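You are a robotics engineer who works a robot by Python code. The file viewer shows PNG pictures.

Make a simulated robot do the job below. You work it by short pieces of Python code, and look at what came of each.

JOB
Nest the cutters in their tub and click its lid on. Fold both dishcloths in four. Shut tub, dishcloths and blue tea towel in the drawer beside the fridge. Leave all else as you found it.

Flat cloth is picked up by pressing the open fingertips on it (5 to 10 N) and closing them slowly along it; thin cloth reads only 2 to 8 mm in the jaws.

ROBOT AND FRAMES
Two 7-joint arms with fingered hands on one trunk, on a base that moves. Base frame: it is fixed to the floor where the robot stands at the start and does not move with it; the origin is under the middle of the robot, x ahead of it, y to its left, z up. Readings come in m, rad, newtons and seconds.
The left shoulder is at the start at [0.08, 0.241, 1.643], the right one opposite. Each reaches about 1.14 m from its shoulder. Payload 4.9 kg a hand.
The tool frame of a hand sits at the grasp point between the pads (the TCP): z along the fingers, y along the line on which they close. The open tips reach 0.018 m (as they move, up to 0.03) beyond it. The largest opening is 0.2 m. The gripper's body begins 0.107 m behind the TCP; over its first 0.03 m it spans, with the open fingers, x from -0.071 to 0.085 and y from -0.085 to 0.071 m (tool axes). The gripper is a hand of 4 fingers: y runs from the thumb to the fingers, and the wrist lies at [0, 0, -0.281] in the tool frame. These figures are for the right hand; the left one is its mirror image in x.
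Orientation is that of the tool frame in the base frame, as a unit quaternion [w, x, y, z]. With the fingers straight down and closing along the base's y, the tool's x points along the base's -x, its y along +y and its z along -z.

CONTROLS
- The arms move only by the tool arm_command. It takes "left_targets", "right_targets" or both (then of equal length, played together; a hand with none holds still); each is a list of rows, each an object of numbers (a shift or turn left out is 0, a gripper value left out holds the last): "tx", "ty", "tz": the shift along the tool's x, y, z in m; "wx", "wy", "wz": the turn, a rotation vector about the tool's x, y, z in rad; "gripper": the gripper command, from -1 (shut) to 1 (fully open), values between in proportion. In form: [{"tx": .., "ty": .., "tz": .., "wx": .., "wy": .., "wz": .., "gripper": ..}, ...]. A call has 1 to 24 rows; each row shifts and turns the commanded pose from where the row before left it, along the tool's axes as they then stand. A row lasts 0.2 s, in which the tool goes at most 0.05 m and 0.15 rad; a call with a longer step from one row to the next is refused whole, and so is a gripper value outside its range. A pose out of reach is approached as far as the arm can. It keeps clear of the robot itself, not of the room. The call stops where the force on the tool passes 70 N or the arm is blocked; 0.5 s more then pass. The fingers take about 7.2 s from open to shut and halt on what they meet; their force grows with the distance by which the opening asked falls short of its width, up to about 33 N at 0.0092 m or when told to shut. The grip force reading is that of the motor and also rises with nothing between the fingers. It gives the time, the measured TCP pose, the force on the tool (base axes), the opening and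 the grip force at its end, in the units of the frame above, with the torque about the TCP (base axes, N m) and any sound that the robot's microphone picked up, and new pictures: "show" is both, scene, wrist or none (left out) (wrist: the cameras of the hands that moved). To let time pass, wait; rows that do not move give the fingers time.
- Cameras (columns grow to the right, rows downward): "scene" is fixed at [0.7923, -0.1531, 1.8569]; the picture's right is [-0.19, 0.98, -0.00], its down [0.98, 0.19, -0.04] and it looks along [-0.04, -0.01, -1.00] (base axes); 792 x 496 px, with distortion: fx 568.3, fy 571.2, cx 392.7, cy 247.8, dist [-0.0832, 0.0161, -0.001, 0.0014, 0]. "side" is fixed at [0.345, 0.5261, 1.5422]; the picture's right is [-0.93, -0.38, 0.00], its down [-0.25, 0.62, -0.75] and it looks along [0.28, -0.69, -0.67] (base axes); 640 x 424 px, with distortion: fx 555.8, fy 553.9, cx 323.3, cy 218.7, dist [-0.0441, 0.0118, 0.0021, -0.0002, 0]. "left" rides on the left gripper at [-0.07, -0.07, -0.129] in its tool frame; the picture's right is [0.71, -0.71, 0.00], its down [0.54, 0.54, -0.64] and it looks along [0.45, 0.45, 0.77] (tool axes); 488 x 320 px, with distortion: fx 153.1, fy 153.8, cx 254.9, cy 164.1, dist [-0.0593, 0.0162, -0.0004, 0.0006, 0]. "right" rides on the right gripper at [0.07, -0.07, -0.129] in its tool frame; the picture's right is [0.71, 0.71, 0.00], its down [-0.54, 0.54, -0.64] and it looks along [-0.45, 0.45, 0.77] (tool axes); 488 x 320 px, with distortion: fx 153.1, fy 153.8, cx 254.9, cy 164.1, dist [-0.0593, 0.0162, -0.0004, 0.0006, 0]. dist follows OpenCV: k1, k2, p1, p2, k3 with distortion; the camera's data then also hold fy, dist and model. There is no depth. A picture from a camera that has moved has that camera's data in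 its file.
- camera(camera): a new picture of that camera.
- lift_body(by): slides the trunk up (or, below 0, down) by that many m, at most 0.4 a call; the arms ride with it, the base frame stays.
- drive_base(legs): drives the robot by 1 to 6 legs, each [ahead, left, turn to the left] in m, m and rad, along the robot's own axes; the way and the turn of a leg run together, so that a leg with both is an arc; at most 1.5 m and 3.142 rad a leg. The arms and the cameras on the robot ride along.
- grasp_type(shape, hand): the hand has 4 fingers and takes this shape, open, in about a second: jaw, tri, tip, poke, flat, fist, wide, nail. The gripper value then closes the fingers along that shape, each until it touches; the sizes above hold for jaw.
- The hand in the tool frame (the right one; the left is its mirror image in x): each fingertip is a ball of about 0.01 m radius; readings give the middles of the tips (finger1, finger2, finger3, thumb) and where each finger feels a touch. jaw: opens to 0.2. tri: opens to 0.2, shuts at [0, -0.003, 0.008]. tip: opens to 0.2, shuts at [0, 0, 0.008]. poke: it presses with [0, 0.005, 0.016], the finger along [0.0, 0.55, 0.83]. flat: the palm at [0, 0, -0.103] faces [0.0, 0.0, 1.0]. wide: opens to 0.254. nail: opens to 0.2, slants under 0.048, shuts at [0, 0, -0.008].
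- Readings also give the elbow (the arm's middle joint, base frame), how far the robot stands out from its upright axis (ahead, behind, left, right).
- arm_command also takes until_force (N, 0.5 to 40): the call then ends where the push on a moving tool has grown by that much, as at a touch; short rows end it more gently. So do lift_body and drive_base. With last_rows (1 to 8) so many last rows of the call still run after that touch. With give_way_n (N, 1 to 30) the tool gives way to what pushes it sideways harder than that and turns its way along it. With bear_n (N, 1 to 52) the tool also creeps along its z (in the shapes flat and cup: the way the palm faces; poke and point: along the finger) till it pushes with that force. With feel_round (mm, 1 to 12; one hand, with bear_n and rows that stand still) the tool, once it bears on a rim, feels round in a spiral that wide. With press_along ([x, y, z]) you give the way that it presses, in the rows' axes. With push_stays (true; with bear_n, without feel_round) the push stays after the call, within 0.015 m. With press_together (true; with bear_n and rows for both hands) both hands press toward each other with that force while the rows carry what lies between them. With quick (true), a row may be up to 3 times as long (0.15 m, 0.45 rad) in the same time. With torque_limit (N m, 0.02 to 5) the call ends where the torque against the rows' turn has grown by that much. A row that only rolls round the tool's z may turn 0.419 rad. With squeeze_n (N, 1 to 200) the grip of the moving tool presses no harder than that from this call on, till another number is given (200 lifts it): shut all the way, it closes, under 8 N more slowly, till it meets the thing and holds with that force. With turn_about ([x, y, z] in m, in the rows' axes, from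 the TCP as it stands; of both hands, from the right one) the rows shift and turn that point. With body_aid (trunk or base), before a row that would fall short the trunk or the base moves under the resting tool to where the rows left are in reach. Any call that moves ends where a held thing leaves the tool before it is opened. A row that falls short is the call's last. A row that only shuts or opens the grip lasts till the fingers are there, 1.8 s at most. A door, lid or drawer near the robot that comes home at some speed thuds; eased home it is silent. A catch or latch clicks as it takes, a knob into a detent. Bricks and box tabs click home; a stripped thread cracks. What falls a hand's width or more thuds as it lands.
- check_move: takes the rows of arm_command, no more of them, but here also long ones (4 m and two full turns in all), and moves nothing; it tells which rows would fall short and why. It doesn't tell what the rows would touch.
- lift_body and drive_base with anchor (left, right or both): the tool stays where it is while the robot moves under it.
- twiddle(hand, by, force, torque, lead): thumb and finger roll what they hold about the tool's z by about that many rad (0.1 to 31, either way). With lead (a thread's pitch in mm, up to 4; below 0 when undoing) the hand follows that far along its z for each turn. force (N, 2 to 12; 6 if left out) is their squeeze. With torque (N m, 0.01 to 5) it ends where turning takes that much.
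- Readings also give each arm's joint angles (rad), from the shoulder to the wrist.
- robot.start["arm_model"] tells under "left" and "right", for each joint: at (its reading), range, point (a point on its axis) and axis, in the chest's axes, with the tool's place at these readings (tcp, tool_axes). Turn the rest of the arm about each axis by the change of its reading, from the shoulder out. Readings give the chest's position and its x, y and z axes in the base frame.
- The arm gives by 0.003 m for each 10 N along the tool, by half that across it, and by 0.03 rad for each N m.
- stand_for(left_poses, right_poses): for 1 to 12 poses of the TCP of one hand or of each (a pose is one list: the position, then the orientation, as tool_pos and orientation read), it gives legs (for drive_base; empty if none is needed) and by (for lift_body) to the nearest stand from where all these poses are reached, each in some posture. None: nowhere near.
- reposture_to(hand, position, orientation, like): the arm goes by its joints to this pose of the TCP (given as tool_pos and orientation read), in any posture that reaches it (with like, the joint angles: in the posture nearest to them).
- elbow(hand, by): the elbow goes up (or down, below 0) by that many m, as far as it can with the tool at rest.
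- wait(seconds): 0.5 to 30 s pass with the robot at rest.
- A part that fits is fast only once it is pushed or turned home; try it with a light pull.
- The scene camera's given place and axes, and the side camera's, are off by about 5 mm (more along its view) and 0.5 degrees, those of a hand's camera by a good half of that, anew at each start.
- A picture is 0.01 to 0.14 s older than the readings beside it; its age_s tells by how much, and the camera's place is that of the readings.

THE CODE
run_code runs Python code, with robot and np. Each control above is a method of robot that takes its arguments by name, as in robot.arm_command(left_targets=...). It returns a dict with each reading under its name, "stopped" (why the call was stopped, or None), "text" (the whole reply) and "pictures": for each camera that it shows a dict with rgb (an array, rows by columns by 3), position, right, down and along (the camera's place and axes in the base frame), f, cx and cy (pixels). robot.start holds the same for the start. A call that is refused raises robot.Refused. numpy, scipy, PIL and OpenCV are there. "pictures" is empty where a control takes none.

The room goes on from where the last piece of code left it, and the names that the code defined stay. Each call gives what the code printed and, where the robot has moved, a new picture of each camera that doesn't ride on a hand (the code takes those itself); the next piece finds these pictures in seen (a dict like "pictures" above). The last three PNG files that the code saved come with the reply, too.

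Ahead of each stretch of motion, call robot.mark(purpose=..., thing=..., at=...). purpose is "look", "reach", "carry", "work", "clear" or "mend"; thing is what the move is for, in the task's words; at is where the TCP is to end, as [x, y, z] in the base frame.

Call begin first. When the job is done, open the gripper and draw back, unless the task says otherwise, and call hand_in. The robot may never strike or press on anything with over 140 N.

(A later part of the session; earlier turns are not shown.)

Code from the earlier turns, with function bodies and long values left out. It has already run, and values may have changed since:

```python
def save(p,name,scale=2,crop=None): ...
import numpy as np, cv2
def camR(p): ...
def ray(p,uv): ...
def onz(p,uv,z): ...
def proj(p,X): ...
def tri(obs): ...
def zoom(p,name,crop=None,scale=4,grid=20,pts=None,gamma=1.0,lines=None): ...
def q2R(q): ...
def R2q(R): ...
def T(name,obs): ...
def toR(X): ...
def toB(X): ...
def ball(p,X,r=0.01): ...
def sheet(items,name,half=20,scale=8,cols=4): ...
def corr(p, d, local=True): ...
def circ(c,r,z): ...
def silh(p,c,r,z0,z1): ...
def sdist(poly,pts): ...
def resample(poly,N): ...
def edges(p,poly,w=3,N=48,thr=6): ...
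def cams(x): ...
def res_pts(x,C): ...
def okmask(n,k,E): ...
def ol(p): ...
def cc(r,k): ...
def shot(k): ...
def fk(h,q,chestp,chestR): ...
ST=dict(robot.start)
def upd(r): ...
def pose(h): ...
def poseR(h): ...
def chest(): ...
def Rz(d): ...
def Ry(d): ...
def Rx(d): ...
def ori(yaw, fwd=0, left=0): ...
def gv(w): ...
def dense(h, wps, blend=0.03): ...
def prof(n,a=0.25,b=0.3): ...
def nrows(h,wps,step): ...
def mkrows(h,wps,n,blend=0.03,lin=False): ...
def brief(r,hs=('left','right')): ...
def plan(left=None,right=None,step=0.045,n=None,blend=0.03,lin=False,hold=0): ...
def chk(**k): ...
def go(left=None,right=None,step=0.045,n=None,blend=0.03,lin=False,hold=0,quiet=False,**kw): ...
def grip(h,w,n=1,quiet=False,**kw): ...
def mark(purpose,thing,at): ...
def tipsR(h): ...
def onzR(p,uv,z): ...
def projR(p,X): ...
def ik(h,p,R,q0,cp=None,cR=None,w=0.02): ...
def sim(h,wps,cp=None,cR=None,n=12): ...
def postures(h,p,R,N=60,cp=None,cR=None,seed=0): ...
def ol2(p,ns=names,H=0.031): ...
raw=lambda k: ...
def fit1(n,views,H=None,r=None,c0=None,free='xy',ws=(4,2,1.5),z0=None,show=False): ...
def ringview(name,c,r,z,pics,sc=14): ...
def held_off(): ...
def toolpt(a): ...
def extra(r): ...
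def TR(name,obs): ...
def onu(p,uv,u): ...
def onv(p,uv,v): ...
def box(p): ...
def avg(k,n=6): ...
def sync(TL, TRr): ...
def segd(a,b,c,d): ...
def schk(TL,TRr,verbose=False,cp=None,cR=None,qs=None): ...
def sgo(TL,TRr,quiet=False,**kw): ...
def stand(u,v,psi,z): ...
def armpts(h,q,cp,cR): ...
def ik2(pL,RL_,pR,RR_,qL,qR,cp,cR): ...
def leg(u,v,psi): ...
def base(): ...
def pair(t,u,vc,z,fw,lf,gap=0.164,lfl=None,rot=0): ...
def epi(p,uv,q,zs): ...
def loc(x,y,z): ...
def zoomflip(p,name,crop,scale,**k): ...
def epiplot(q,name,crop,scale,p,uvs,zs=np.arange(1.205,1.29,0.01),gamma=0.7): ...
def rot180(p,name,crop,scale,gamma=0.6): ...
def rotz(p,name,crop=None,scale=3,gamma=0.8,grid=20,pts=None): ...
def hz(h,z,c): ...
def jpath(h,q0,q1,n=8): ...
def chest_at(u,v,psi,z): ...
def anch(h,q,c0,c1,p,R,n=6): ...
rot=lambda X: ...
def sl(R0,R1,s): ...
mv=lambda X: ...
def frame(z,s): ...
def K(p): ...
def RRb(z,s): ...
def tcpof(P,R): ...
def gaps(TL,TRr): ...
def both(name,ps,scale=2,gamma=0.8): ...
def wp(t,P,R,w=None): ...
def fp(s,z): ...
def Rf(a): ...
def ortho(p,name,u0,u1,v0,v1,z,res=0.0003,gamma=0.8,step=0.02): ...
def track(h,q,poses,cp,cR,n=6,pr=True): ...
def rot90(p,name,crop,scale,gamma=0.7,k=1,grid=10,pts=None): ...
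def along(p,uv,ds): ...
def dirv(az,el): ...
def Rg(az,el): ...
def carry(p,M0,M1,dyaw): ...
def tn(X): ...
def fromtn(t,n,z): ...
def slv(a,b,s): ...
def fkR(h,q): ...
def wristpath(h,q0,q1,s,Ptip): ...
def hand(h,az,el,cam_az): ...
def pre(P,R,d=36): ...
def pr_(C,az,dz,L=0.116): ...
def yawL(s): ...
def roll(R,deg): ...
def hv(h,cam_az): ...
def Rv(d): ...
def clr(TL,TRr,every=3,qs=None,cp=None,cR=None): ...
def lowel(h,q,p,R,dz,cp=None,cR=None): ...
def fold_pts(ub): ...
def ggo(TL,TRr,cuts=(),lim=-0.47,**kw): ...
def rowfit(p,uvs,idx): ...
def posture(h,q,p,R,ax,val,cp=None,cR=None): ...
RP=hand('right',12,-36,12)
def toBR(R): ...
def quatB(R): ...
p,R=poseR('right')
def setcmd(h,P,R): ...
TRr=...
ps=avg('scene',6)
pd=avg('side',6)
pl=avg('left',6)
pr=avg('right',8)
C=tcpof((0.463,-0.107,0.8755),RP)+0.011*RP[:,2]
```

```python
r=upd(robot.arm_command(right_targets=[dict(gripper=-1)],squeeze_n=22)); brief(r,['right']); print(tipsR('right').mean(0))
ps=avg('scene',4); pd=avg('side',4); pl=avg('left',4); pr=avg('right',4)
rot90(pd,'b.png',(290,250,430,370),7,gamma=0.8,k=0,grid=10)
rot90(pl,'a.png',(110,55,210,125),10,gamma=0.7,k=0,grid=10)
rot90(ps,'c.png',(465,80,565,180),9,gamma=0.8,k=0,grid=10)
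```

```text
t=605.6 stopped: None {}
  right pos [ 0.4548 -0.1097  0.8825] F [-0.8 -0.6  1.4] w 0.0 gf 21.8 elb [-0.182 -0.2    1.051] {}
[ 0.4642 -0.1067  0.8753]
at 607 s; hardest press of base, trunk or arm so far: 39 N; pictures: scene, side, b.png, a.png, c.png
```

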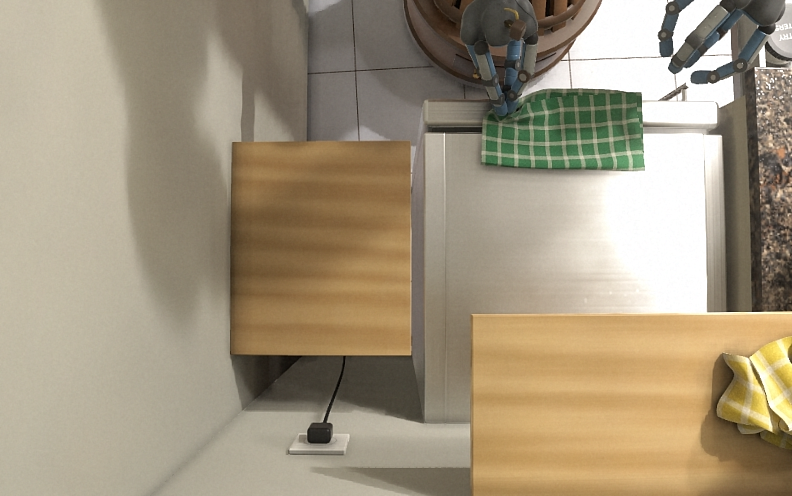

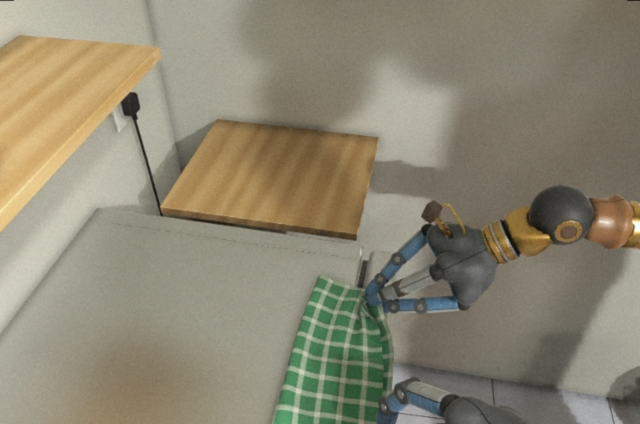

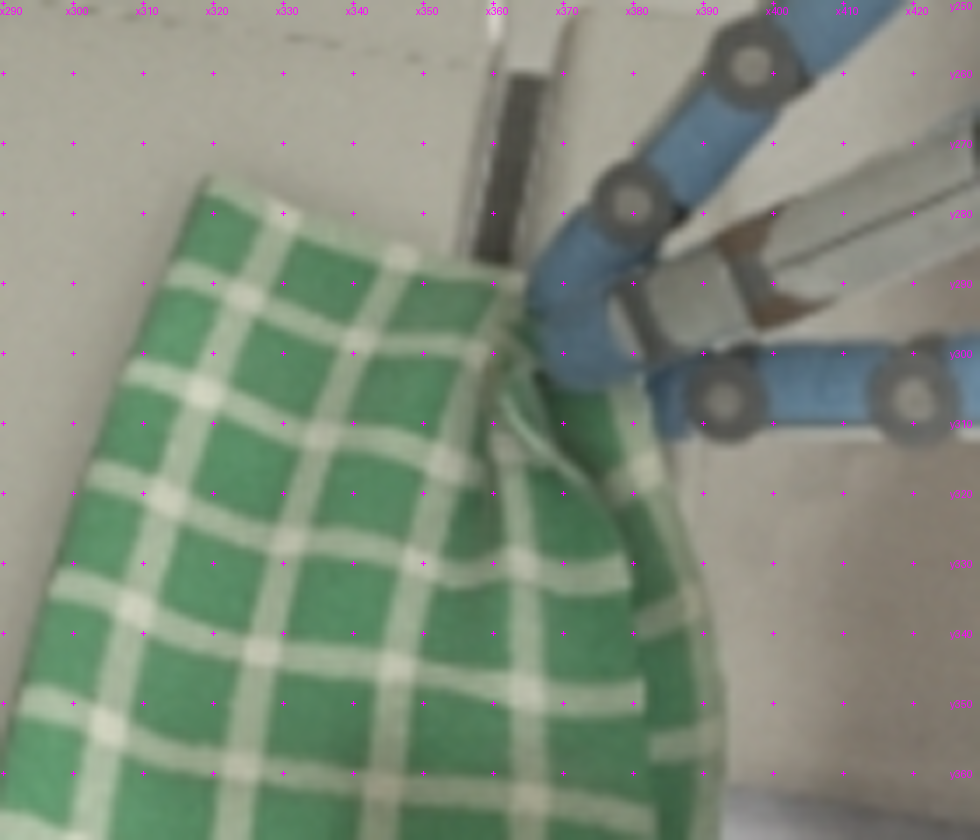

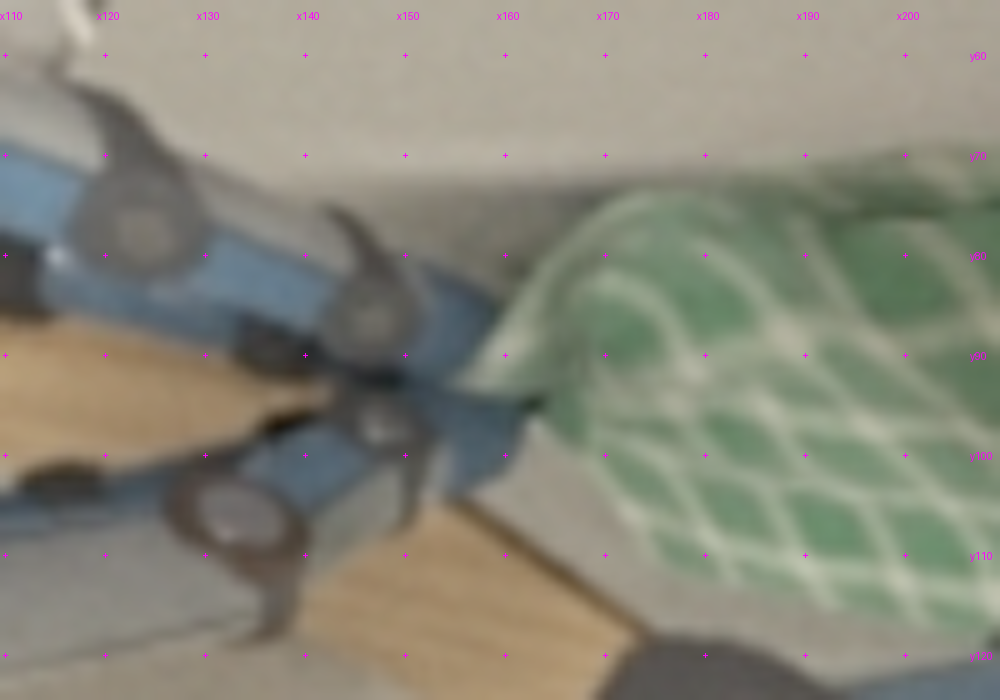

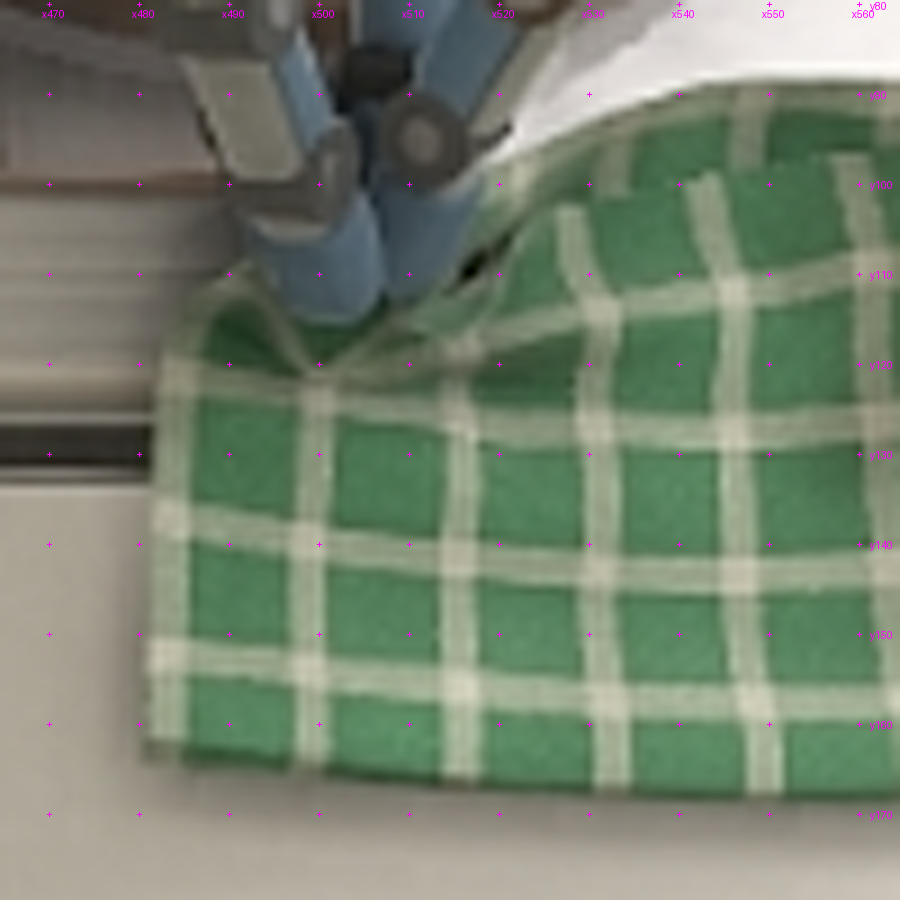

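```python
RP=hand('right',4,-36,4)
mark('mend','green dishcloth',tcpof((0.417,-0.107,0.856),RP))
TRr=[wp(4,(0.44,-0.107,0.872),sl(poseR('right')[1],RP,0.5)),wp(8,(0.417,-0.107,0.856),RP)]
r=ggo(None,TRr)
ps=avg('scene',3); pd=avg('side',3); pl=avg('left',3); pr=avg('right',3)
rot90(pd,'b.png',(310,250,450,370),7,gamma=0.8,k=0,grid=10)
rot90(pr,'a.png',(170,60,340,190),6,gamma=0.7,k=0,grid=10)
rot90(ps,'c.png',(465,70,565,170),9,gamma=0.8,k=0,grid=10)
```

```text
t=608.4 stopped: None {}
  right pos [ 0.408  -0.107   0.8623] F [0.9 0.4 0.6] w 0.0 gf 22.4 elb [-0.228 -0.18   1.069] {}
at 609 s; hardest press of base, trunk or arm so far: 39 N; pictures: scene, side, b.png, a.png, c.png
```

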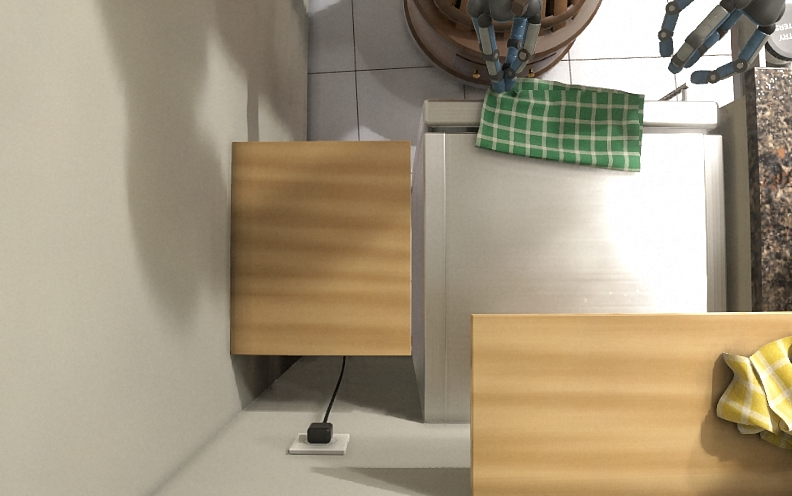

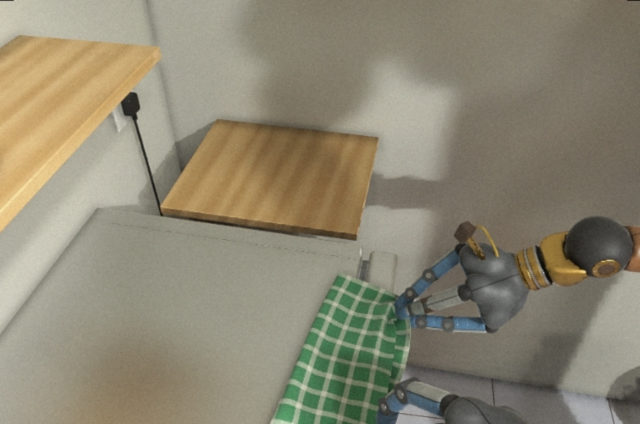

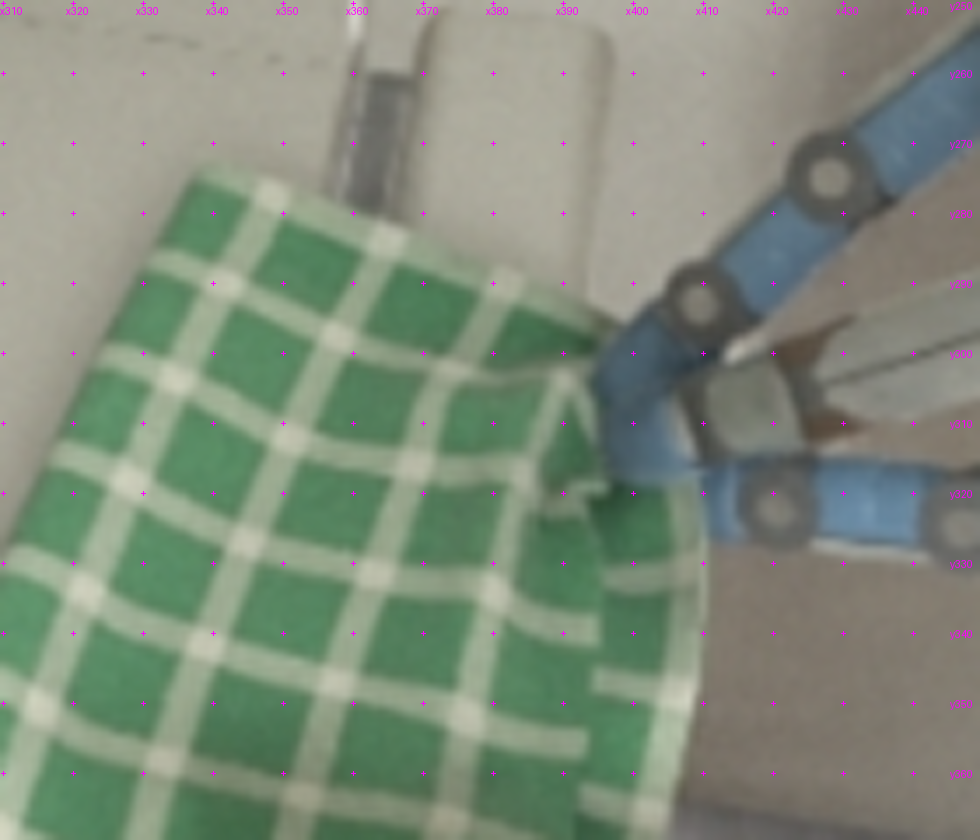

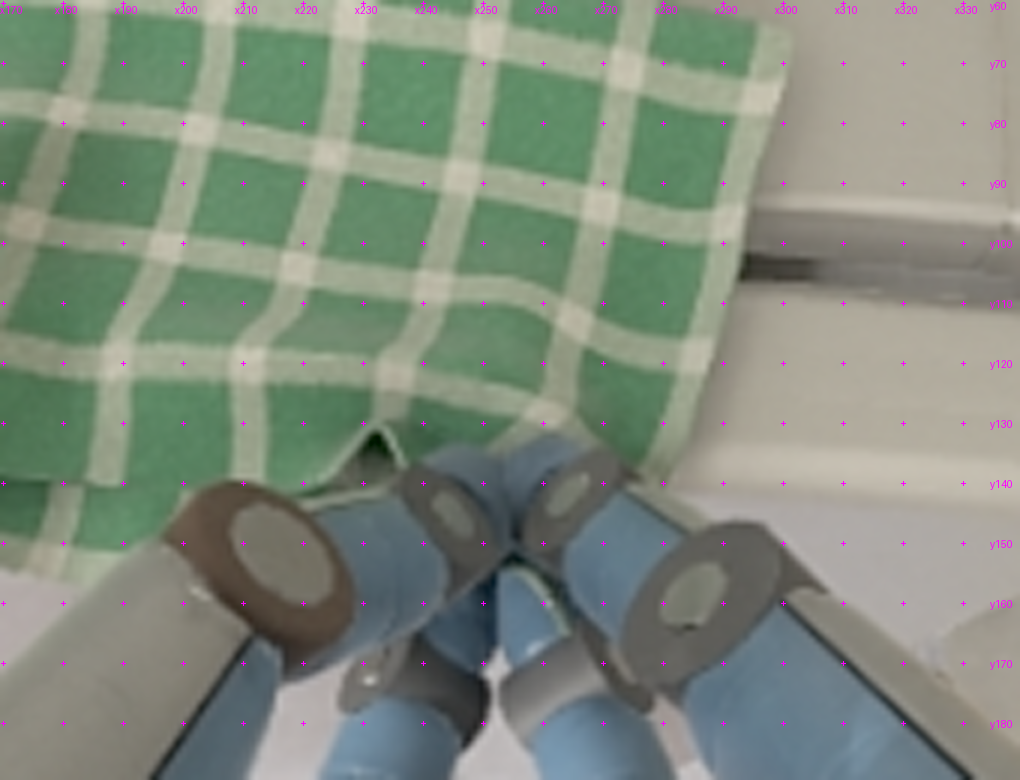

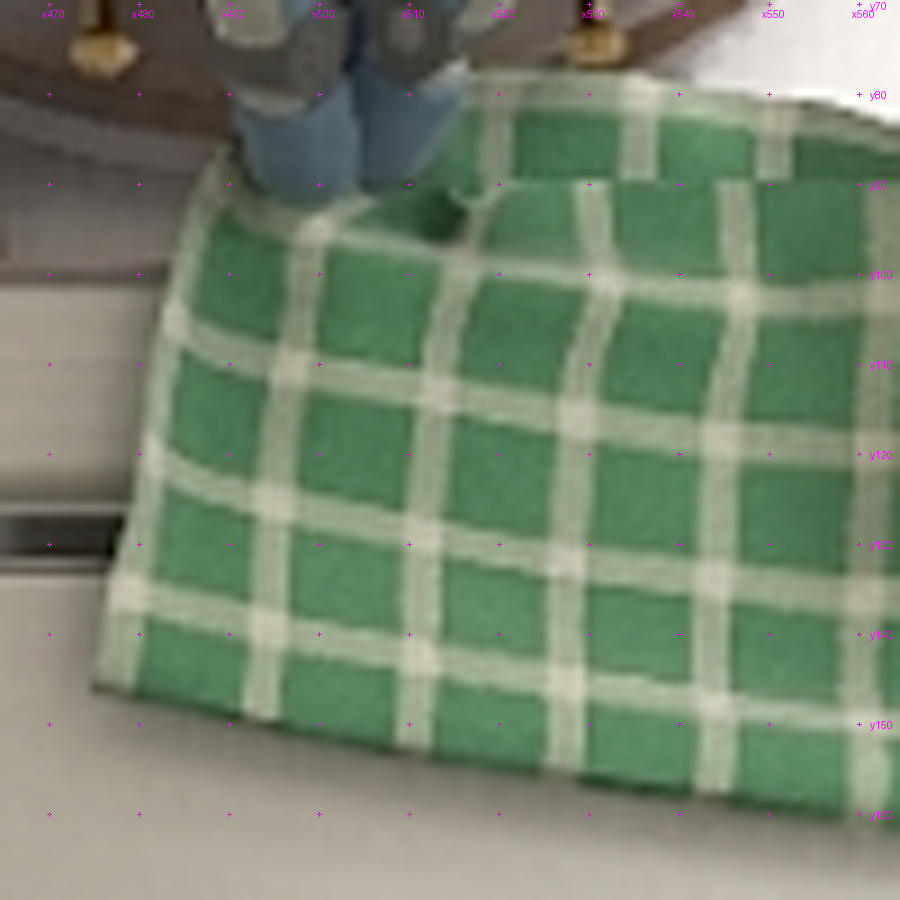

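```python
ps=avg('scene',8); pd=avg('side',8); pl=avg('left',8); pr=avg('right',8)
rot90(pd,'b.png',(372,288,422,338),20,gamma=0.6,k=0,grid=10)
rot90(pr,'a.png',(215,112,295,175),14,gamma=0.6,k=0,grid=10)
rot90(pl,'c.png',(100,35,190,100),12,gamma=0.7,k=0,grid=10)
C=tipsR('right').mean(0); print(C,tipsR('right'))
X=TR('k9c1',[(ps,(499.5,95)),(pd,(390,303.5)),(pr,(260,128))]); print(np.linalg.norm(X-C))
X=TR('k9c2',[(ps,(515.5,99)),(pd,(384,316)),(pr,(235.5,122.5))]); print(np.linalg.norm(X-C))
X=TR('peak',[(ps,(516,92)),(pd,(391,319.5)),(pr,(232.5,130.5))]); print(np.linalg.norm(X-C))
```

```text
[ 0.4183 -0.1053  0.8549] [[ 0.4239 -0.1117  0.8617]
 [ 0.4155 -0.1124  0.8487]
 [ 0.413  -0.0993  0.8477]
 [ 0.4206 -0.0977  0.8616]]
k9c1 [ 0.4418 -0.1112  0.8637] [array([0.6, 0. ]), array([0.1, 0.2]), array([1.1, 0. ])]
0.025787981790584048
k9c2 [ 0.4478 -0.0837  0.8638] [array([ 0.1, -0.6]), array([0.1, 0.9]), array([ 1.1, -1.2])]
0.03770342032849849
peak [ 0.4365 -0.0814  0.8634] [array([0.7, 0.3]), array([ 0.3, -0.1]), array([1. , 0.1])]
0.031237751294601632
at 609 s; hardest press of base, trunk or arm so far: 39 N; pictures: b.png, a.png, c.png
```

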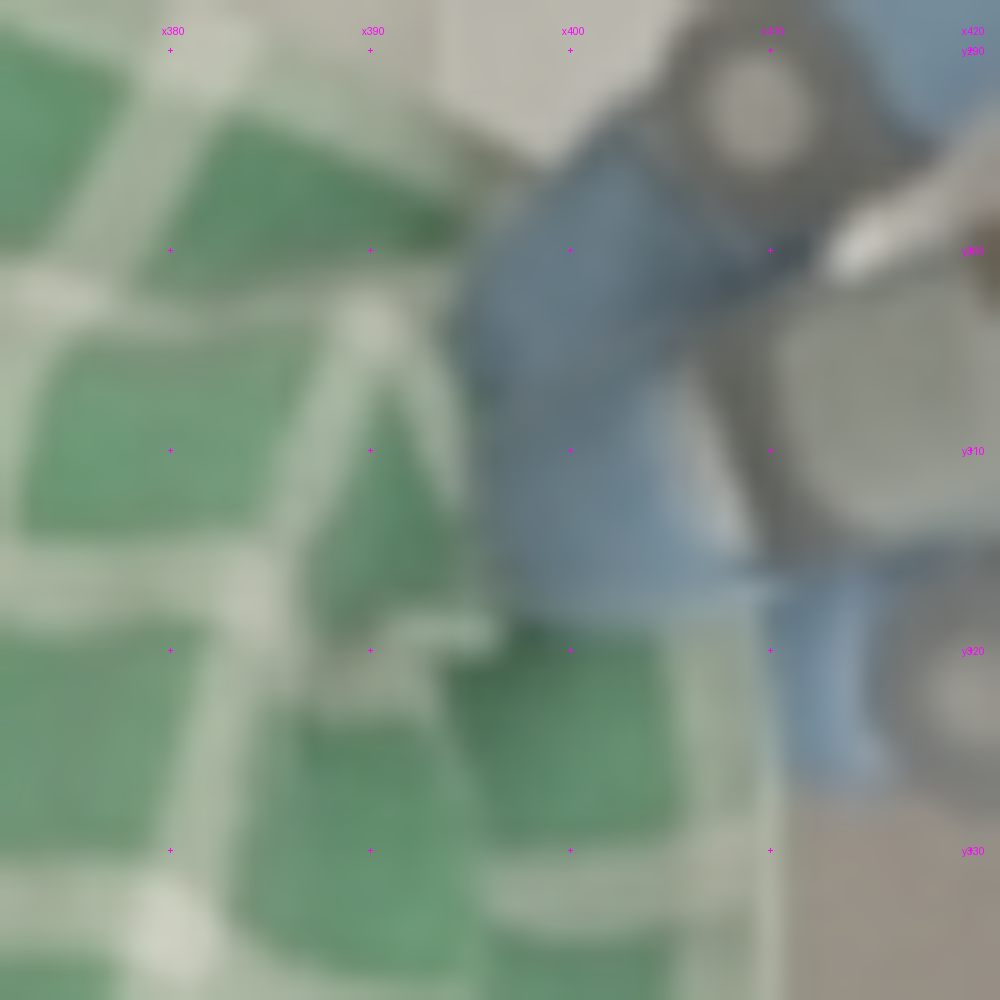

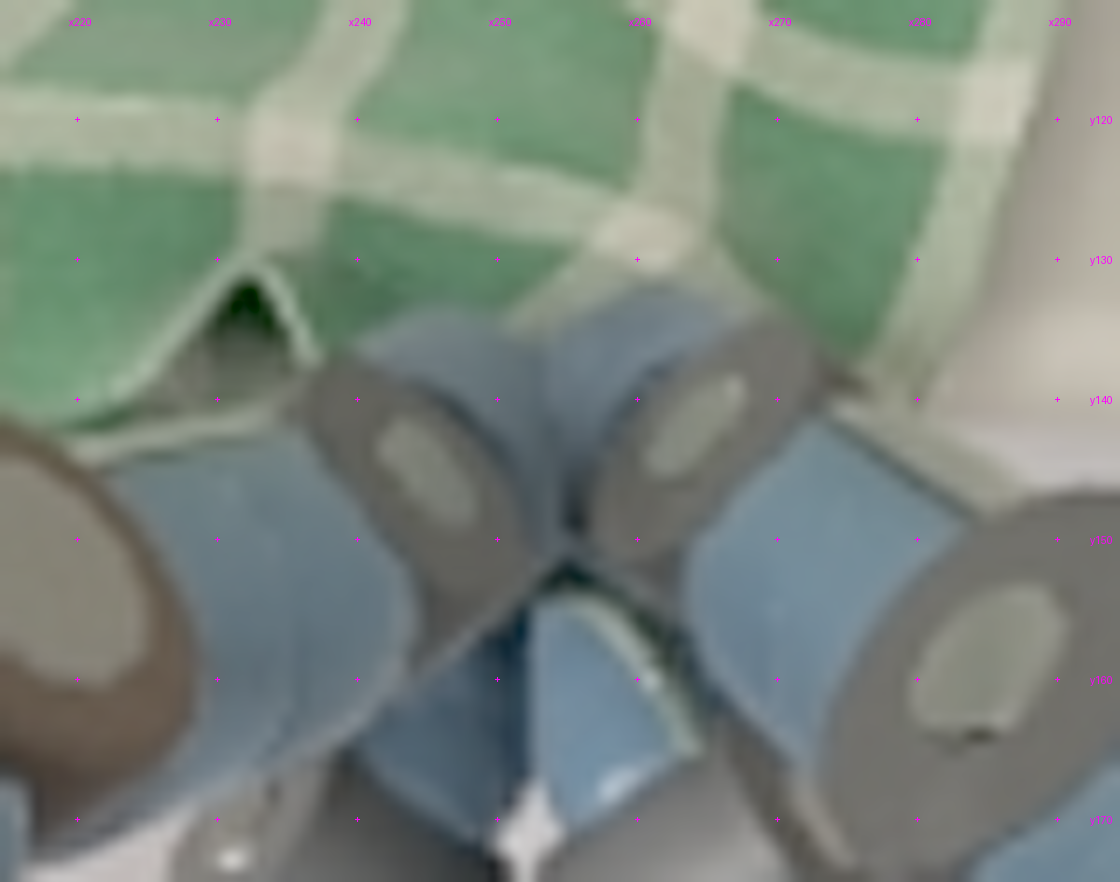

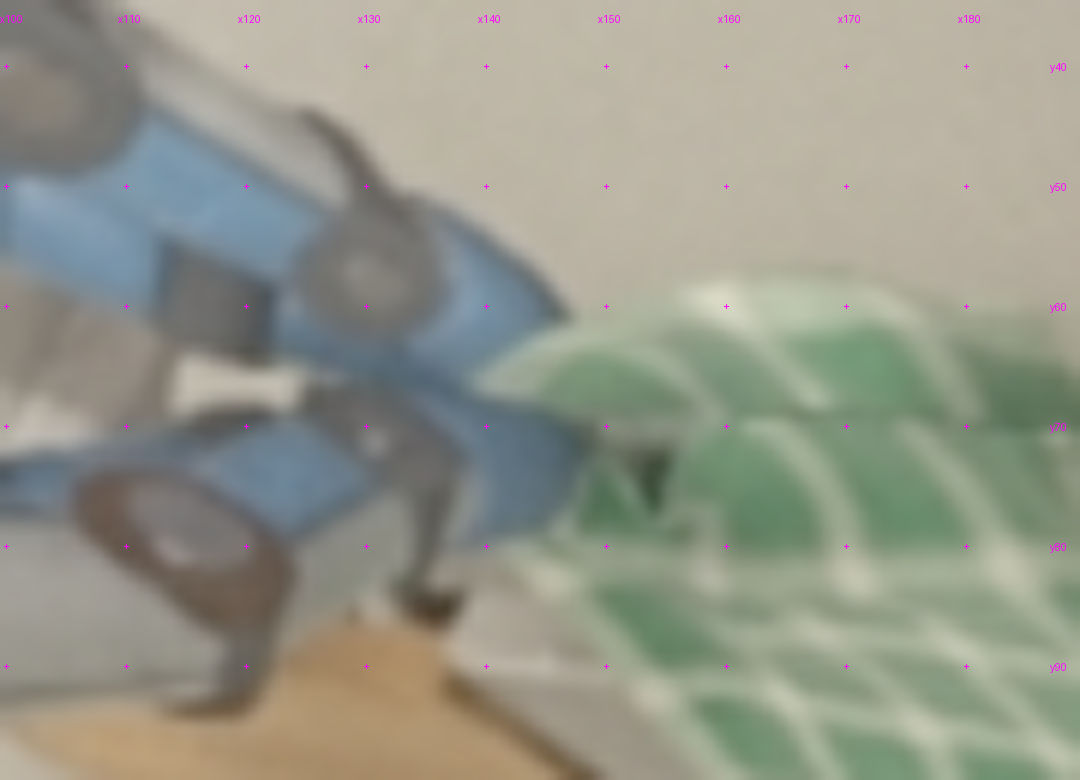

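```python
RP=hand('right',4,-28,4)
TRr=[wp(7,(0.417,-0.106,0.849),sl(poseR('right')[1],RP,0.5),0.085),wp(15,(0.417,-0.105,0.839),RP,0.085)]
q=clr(None,TRr,15); schk(None,TRr)
r=ggo(None,TRr); print(tipsR('right'))
ps=avg('scene',4); pd=avg('side',4); pl=avg('left',4); pr=avg('right',4)
rot90(pd,'b.png',(340,260,460,360),8,gamma=0.8,k=0,grid=10)
rot90(pr,'a.png',(170,80,340,210),6,gamma=0.7,k=0,grid=10)
rot90(pl,'c.png',(100,25,210,100),10,gamma=0.7,k=0,grid=10)
```

```text
15  r [ 0.2 -0.5 -0.3  1.9 -0.2 -0.4  2.5] e0.00 el [-0.24 -0.17  1.07] wr [ 0.16 -0.12  0.98] |
right 15 max step 0.002 0.013
['every row is in reach']
t=611.9 stopped: None {}
  right pos [ 0.4075 -0.1058  0.8446] F [-1.3 -0.2  0.1] w 0.0855 gf 0.0 elb [-0.241 -0.181  1.074] {}
[[ 0.4344 -0.1416  0.8747]
 [ 0.3991 -0.1424  0.8084]
 [ 0.3951 -0.0699  0.8083]
 [ 0.4295 -0.0667  0.8738]]
at 612 s; hardest press of base, trunk or arm so far: 39 N; pictures: scene, side, b.png, a.png, c.png
```

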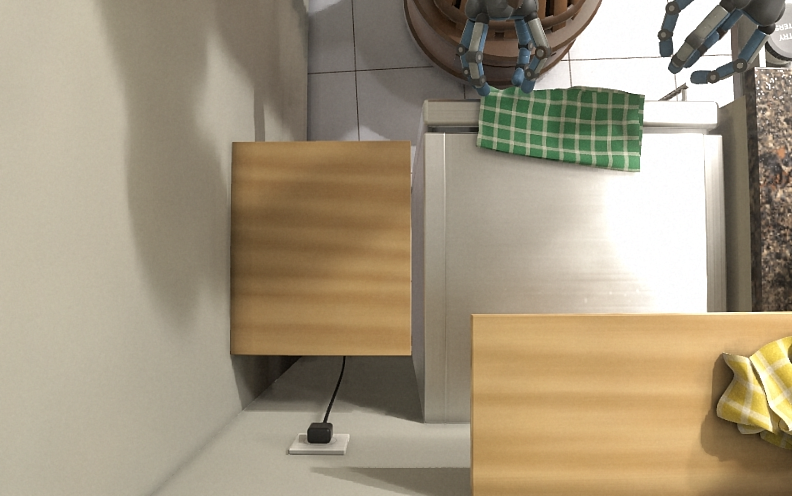

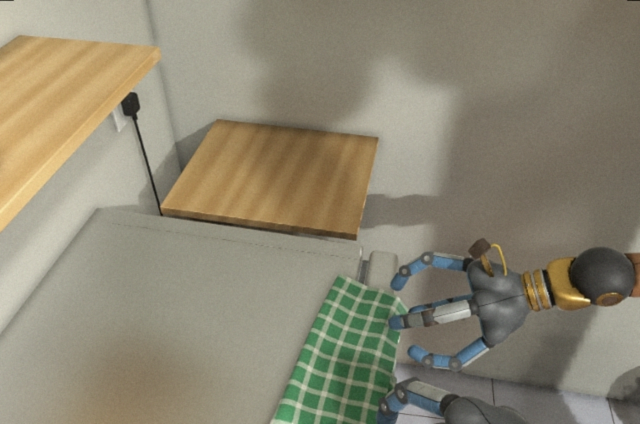

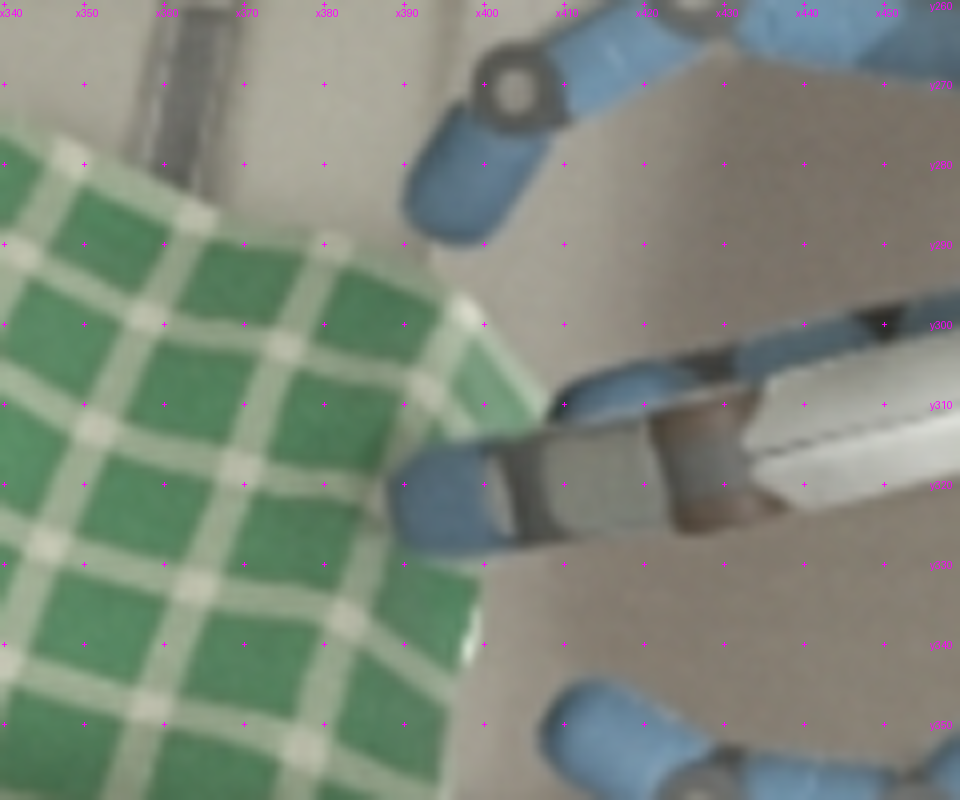

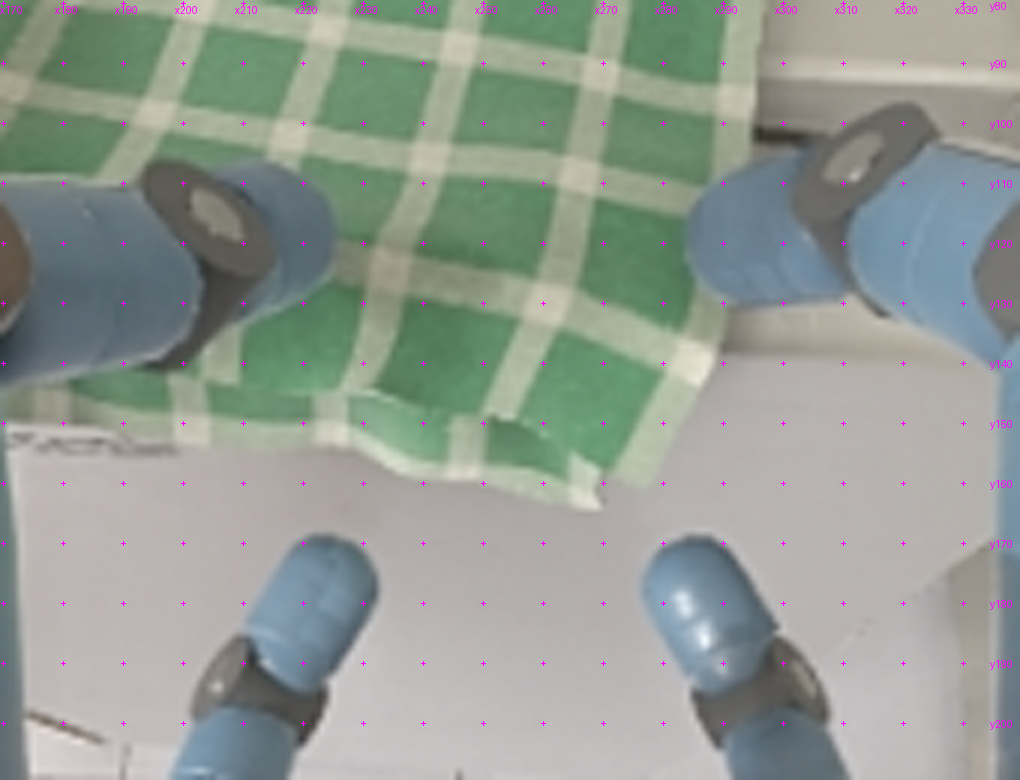

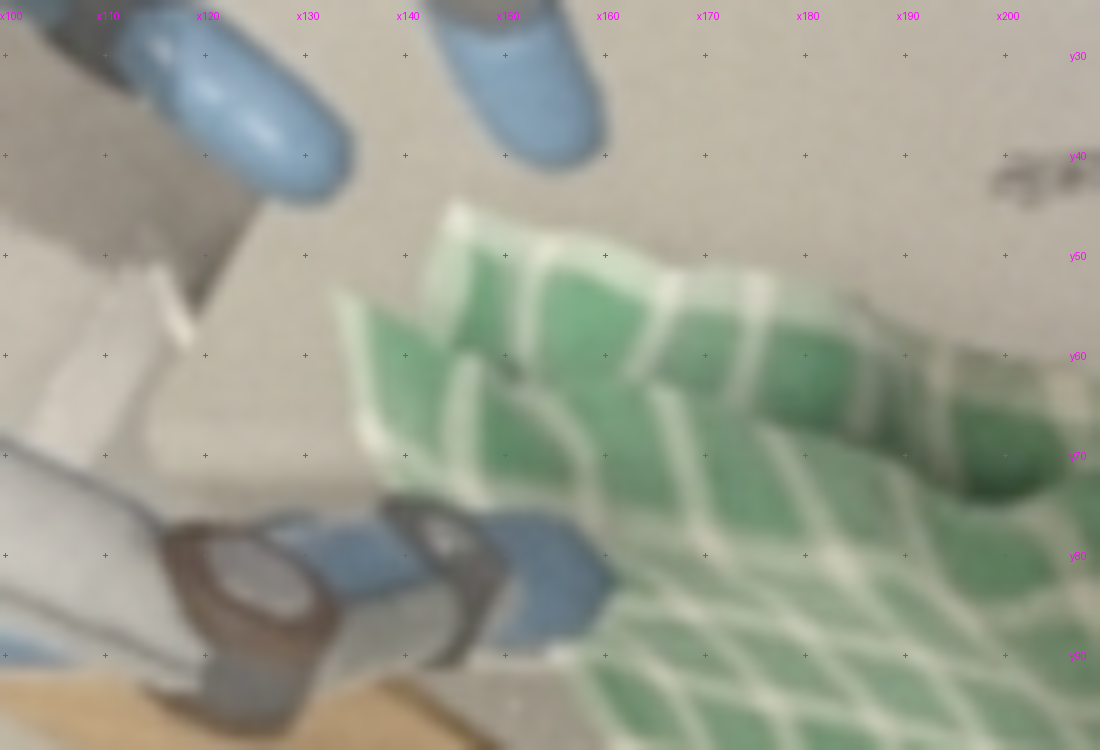

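```python
TR('A',[(pl,(145,44.5)),(pr,(269.5,164.5))]); TR('bot c1',[(pl,(153.5,48)),(pr,(247,159.5))]); TR('bot c2',[(pl,(166.5,51.5)),(pr,(225,154))]); TR('bot c3',[(pl,(175.5,52)),(pr,(201.5,154))])
TR('D',[(pl,(133,53)),(pr,(277,161))]); TR('top c1',[(pl,(146,60)),(pr,(253,149))]); TR('top c2',[(pl,(153,64)),(pr,(229,144))]); TR('top c3',[(pl,(166,63.5)),(pr,(206.5,143))])
TR('k9c1',[(pd,(392.5,308.5)),(pr,(260.5,130))]); TR('k9c0',[(pd,(397.5,298.5)),(pr,(285,140))]); TR('k8c1',[(pd,(375,303)),(pr,(265.5,108))])
print(tipsR('right'))
```

```text
A [ 0.4193 -0.1244  0.8025] [array([-0.3, -0.4]), array([-0.1, -0.6])]
bot c1 [ 0.4202 -0.0949  0.8111] [array([-0.1, -0.2]), array([-0. , -0.2])]
bot c2 [ 0.4258 -0.0658  0.8124] [array([-0.2, -0.4]), array([-0.1, -0.6])]
bot c3 [ 0.422  -0.0369  0.817 ] [array([-0.4, -0.8]), array([-0.2, -0.9])]
D [ 0.4125 -0.1305  0.8309] [array([-0.3, -0.4]), array([-0.1, -0.7])]
top c1 [ 0.4225 -0.1026  0.8364] [array([-0.2, -0.3]), array([-0. , -0.4])]
top c2 [ 0.4221 -0.0766  0.8453] [array([-0.1, -0.3]), array([-0.1, -0.4])]
top c3 [ 0.425  -0.0496  0.8399] [array([-0.2, -0.5]), array([-0.1, -0.7])]
k9c1 [ 0.4366 -0.11    0.8537] [array([0.2, 0.3]), array([ 0.3, -0.4])]
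k9c0 [ 0.4308 -0.1375  0.8467] [array([0.2, 0.4]), array([ 0.5, -0.5])]
k8c1 [ 0.465  -0.114   0.8557] [array([0.1, 0.2]), array([ 0.3, -0.3])]
[[ 0.4344 -0.1416  0.8747]
 [ 0.3991 -0.1424  0.8084]
 [ 0.3951 -0.0699  0.8083]
 [ 0.4295 -0.0667  0.8738]]
at 612 s; hardest press of base, trunk or arm so far: 39 N; pictures: none, as the robot has not moved
```

```python
RP=hand('right',0,-28,0)
def byL(L,w,R=None,v=-0.099):
    R=RP if R is None else R
    a=(0.01+w/2)/2**.5; e=R@np.array([1,-1,0.])/2**.5
    return np.array([L[0],v,L[1]])+a*e+(0.003*R[:,2] if w>0.01 else 0)
TRr=[wp(4,byL((0.402,0.796),0.10),RP,0.10),wp(9,byL((0.4243,0.7965),0.10),RP,0.10),wp(17,byL((0.4243,0.819),0.06),RP,0.06),wp(23,byL((0.4243,0.834),0.03),RP,0.03)]
print([t[1] for t in TRr]); q=clr(None,TRr,23); schk(None,TRr)
mark('mend','green dishcloth',TRr[-1][1])
r=ggo(None,TRr); print(tipsR('right'))
ps=avg('scene',4); pd=avg('side',4); pl=avg('left',4); pr=avg('right',4)
rot90(pd,'b.png',(340,260,460,360),8,gamma=0.8,k=0,grid=10)
rot90(pr,'a.png',(190,100,320,210),8,gamma=0.7,k=0,grid=10)
rot90(pl,'c.png',(100,25,210,100),10,gamma=0.7,k=0,grid=10)
```

```text
[array([ 0.4149, -0.099 ,  0.8372]), array([ 0.4372, -0.099 ,  0.8377]), array([ 0.4305, -0.099 ,  0.8477]), array([ 0.4255, -0.099 ,  0.8534])]
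23  r [ 0.3 -0.5 -0.4  1.9 -0.4 -0.4  2.6] e0.00 el [-0.23 -0.14  1.07] wr [ 0.18 -0.1   0.99] |
right 23 max step 0.006 0.023
['every row is in reach']
halted at row 23
t=617.1 stopped: stopped in row 16 (right hand): the held thing left the tool; the commanded pose is now the measured one {}
  right pos [ 0.4319 -0.099   0.845 ] F [-1.5  0.1 -0.1] w 0.0595 gf 0.1 elb [-0.215 -0.185  1.063] {}
[[ 0.4518 -0.1262  0.8647]
 [ 0.4257 -0.1281  0.8161]
 [ 0.4257 -0.0708  0.8159]
 [ 0.4524 -0.0708  0.8663]]
at 617 s; hardest press of base, trunk or arm so far: 39 N; pictures: scene, side, b.png, a.png, c.png
```

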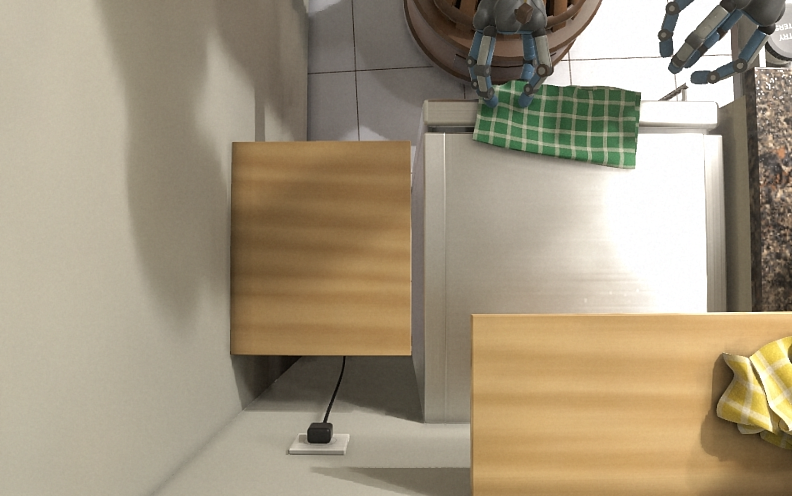

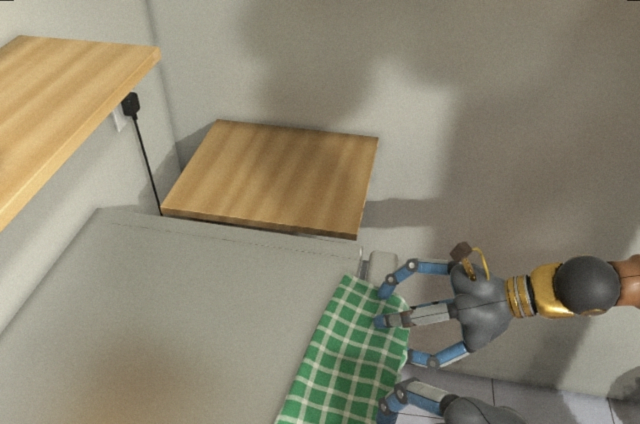

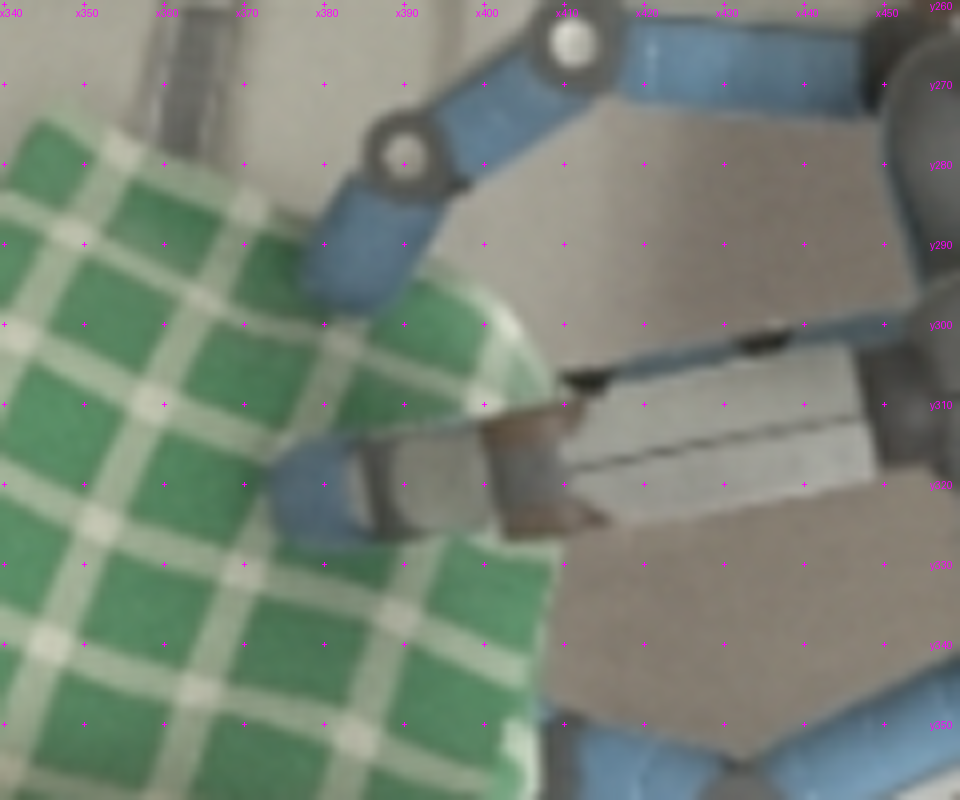

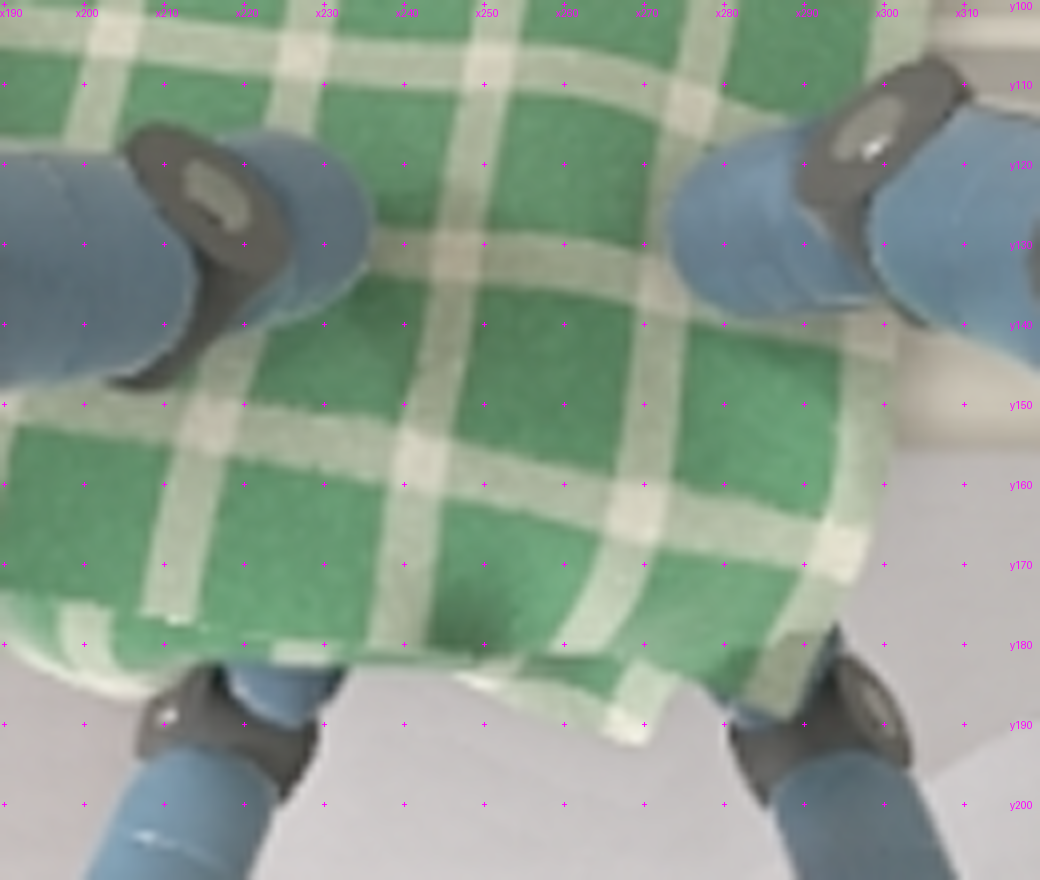

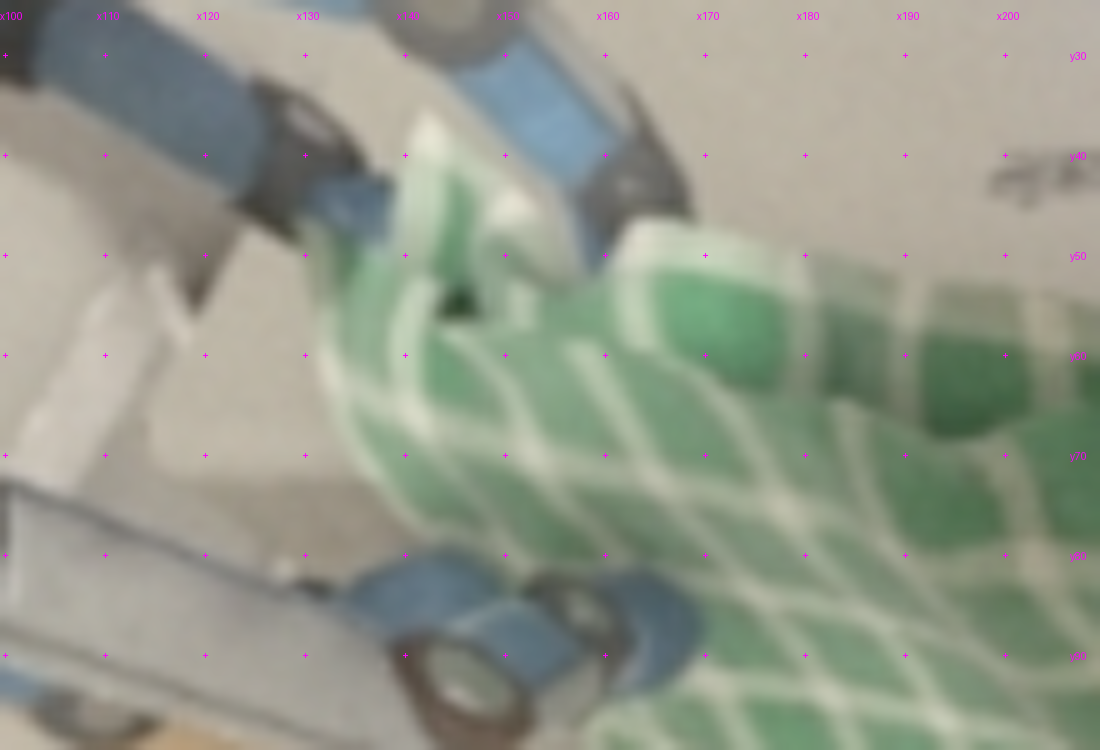

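```python
TRr=[wp(6,byL((0.4243,0.838),0.03),RP,0.03)]
r=ggo(None,TRr)
TRr=[wp(5,byL((0.4235,0.85),0.0),RP,0.0)]
r=ggo(None,TRr,squeeze_n=22)
r=upd(robot.arm_command(right_targets=[dict(gripper=-1)],squeeze_n=22)); brief(r,['right']); print(tipsR('right'))
ps=avg('scene',4); pd=avg('side',4); pl=avg('left',4); pr=avg('right',4)
rot90(pd,'b.png',(310,255,450,365),7,gamma=0.8,k=0,grid=10)
rot90(pr,'a.png',(190,80,320,200),8,gamma=0.7,k=0,grid=10)
rot90(pl,'c.png',(100,25,210,100),10,gamma=0.7,k=0,grid=10)
```

```text
t=619.0 stopped: None {}
  right pos [ 0.4252 -0.0993  0.8573] F [-0.7  0.7 -0.6] w 0.0277 gf 2.6 elb [-0.223 -0.186  1.066] {}
t=620.9 stopped: None {}
  right pos [ 0.418  -0.0992  0.8616] F [-2.2  0.7  0.4] w 0.0 gf 3.2 elb [-0.231 -0.182  1.069] {}
t=621.6 stopped: None {}
  right pos [ 0.4179 -0.099   0.8616] F [-2.   0.8  0.5] w 0.0 gf 22.2 elb [-0.231 -0.182  1.069] {}
[[ 0.4321 -0.1066  0.865 ]
 [ 0.4232 -0.1049  0.8474]
 [ 0.4223 -0.0916  0.8445]
 [ 0.4296 -0.0938  0.8609]]
at 622 s; hardest press of base, trunk or arm so far: 39 N; pictures: scene, side, b.png, a.png, c.png
```

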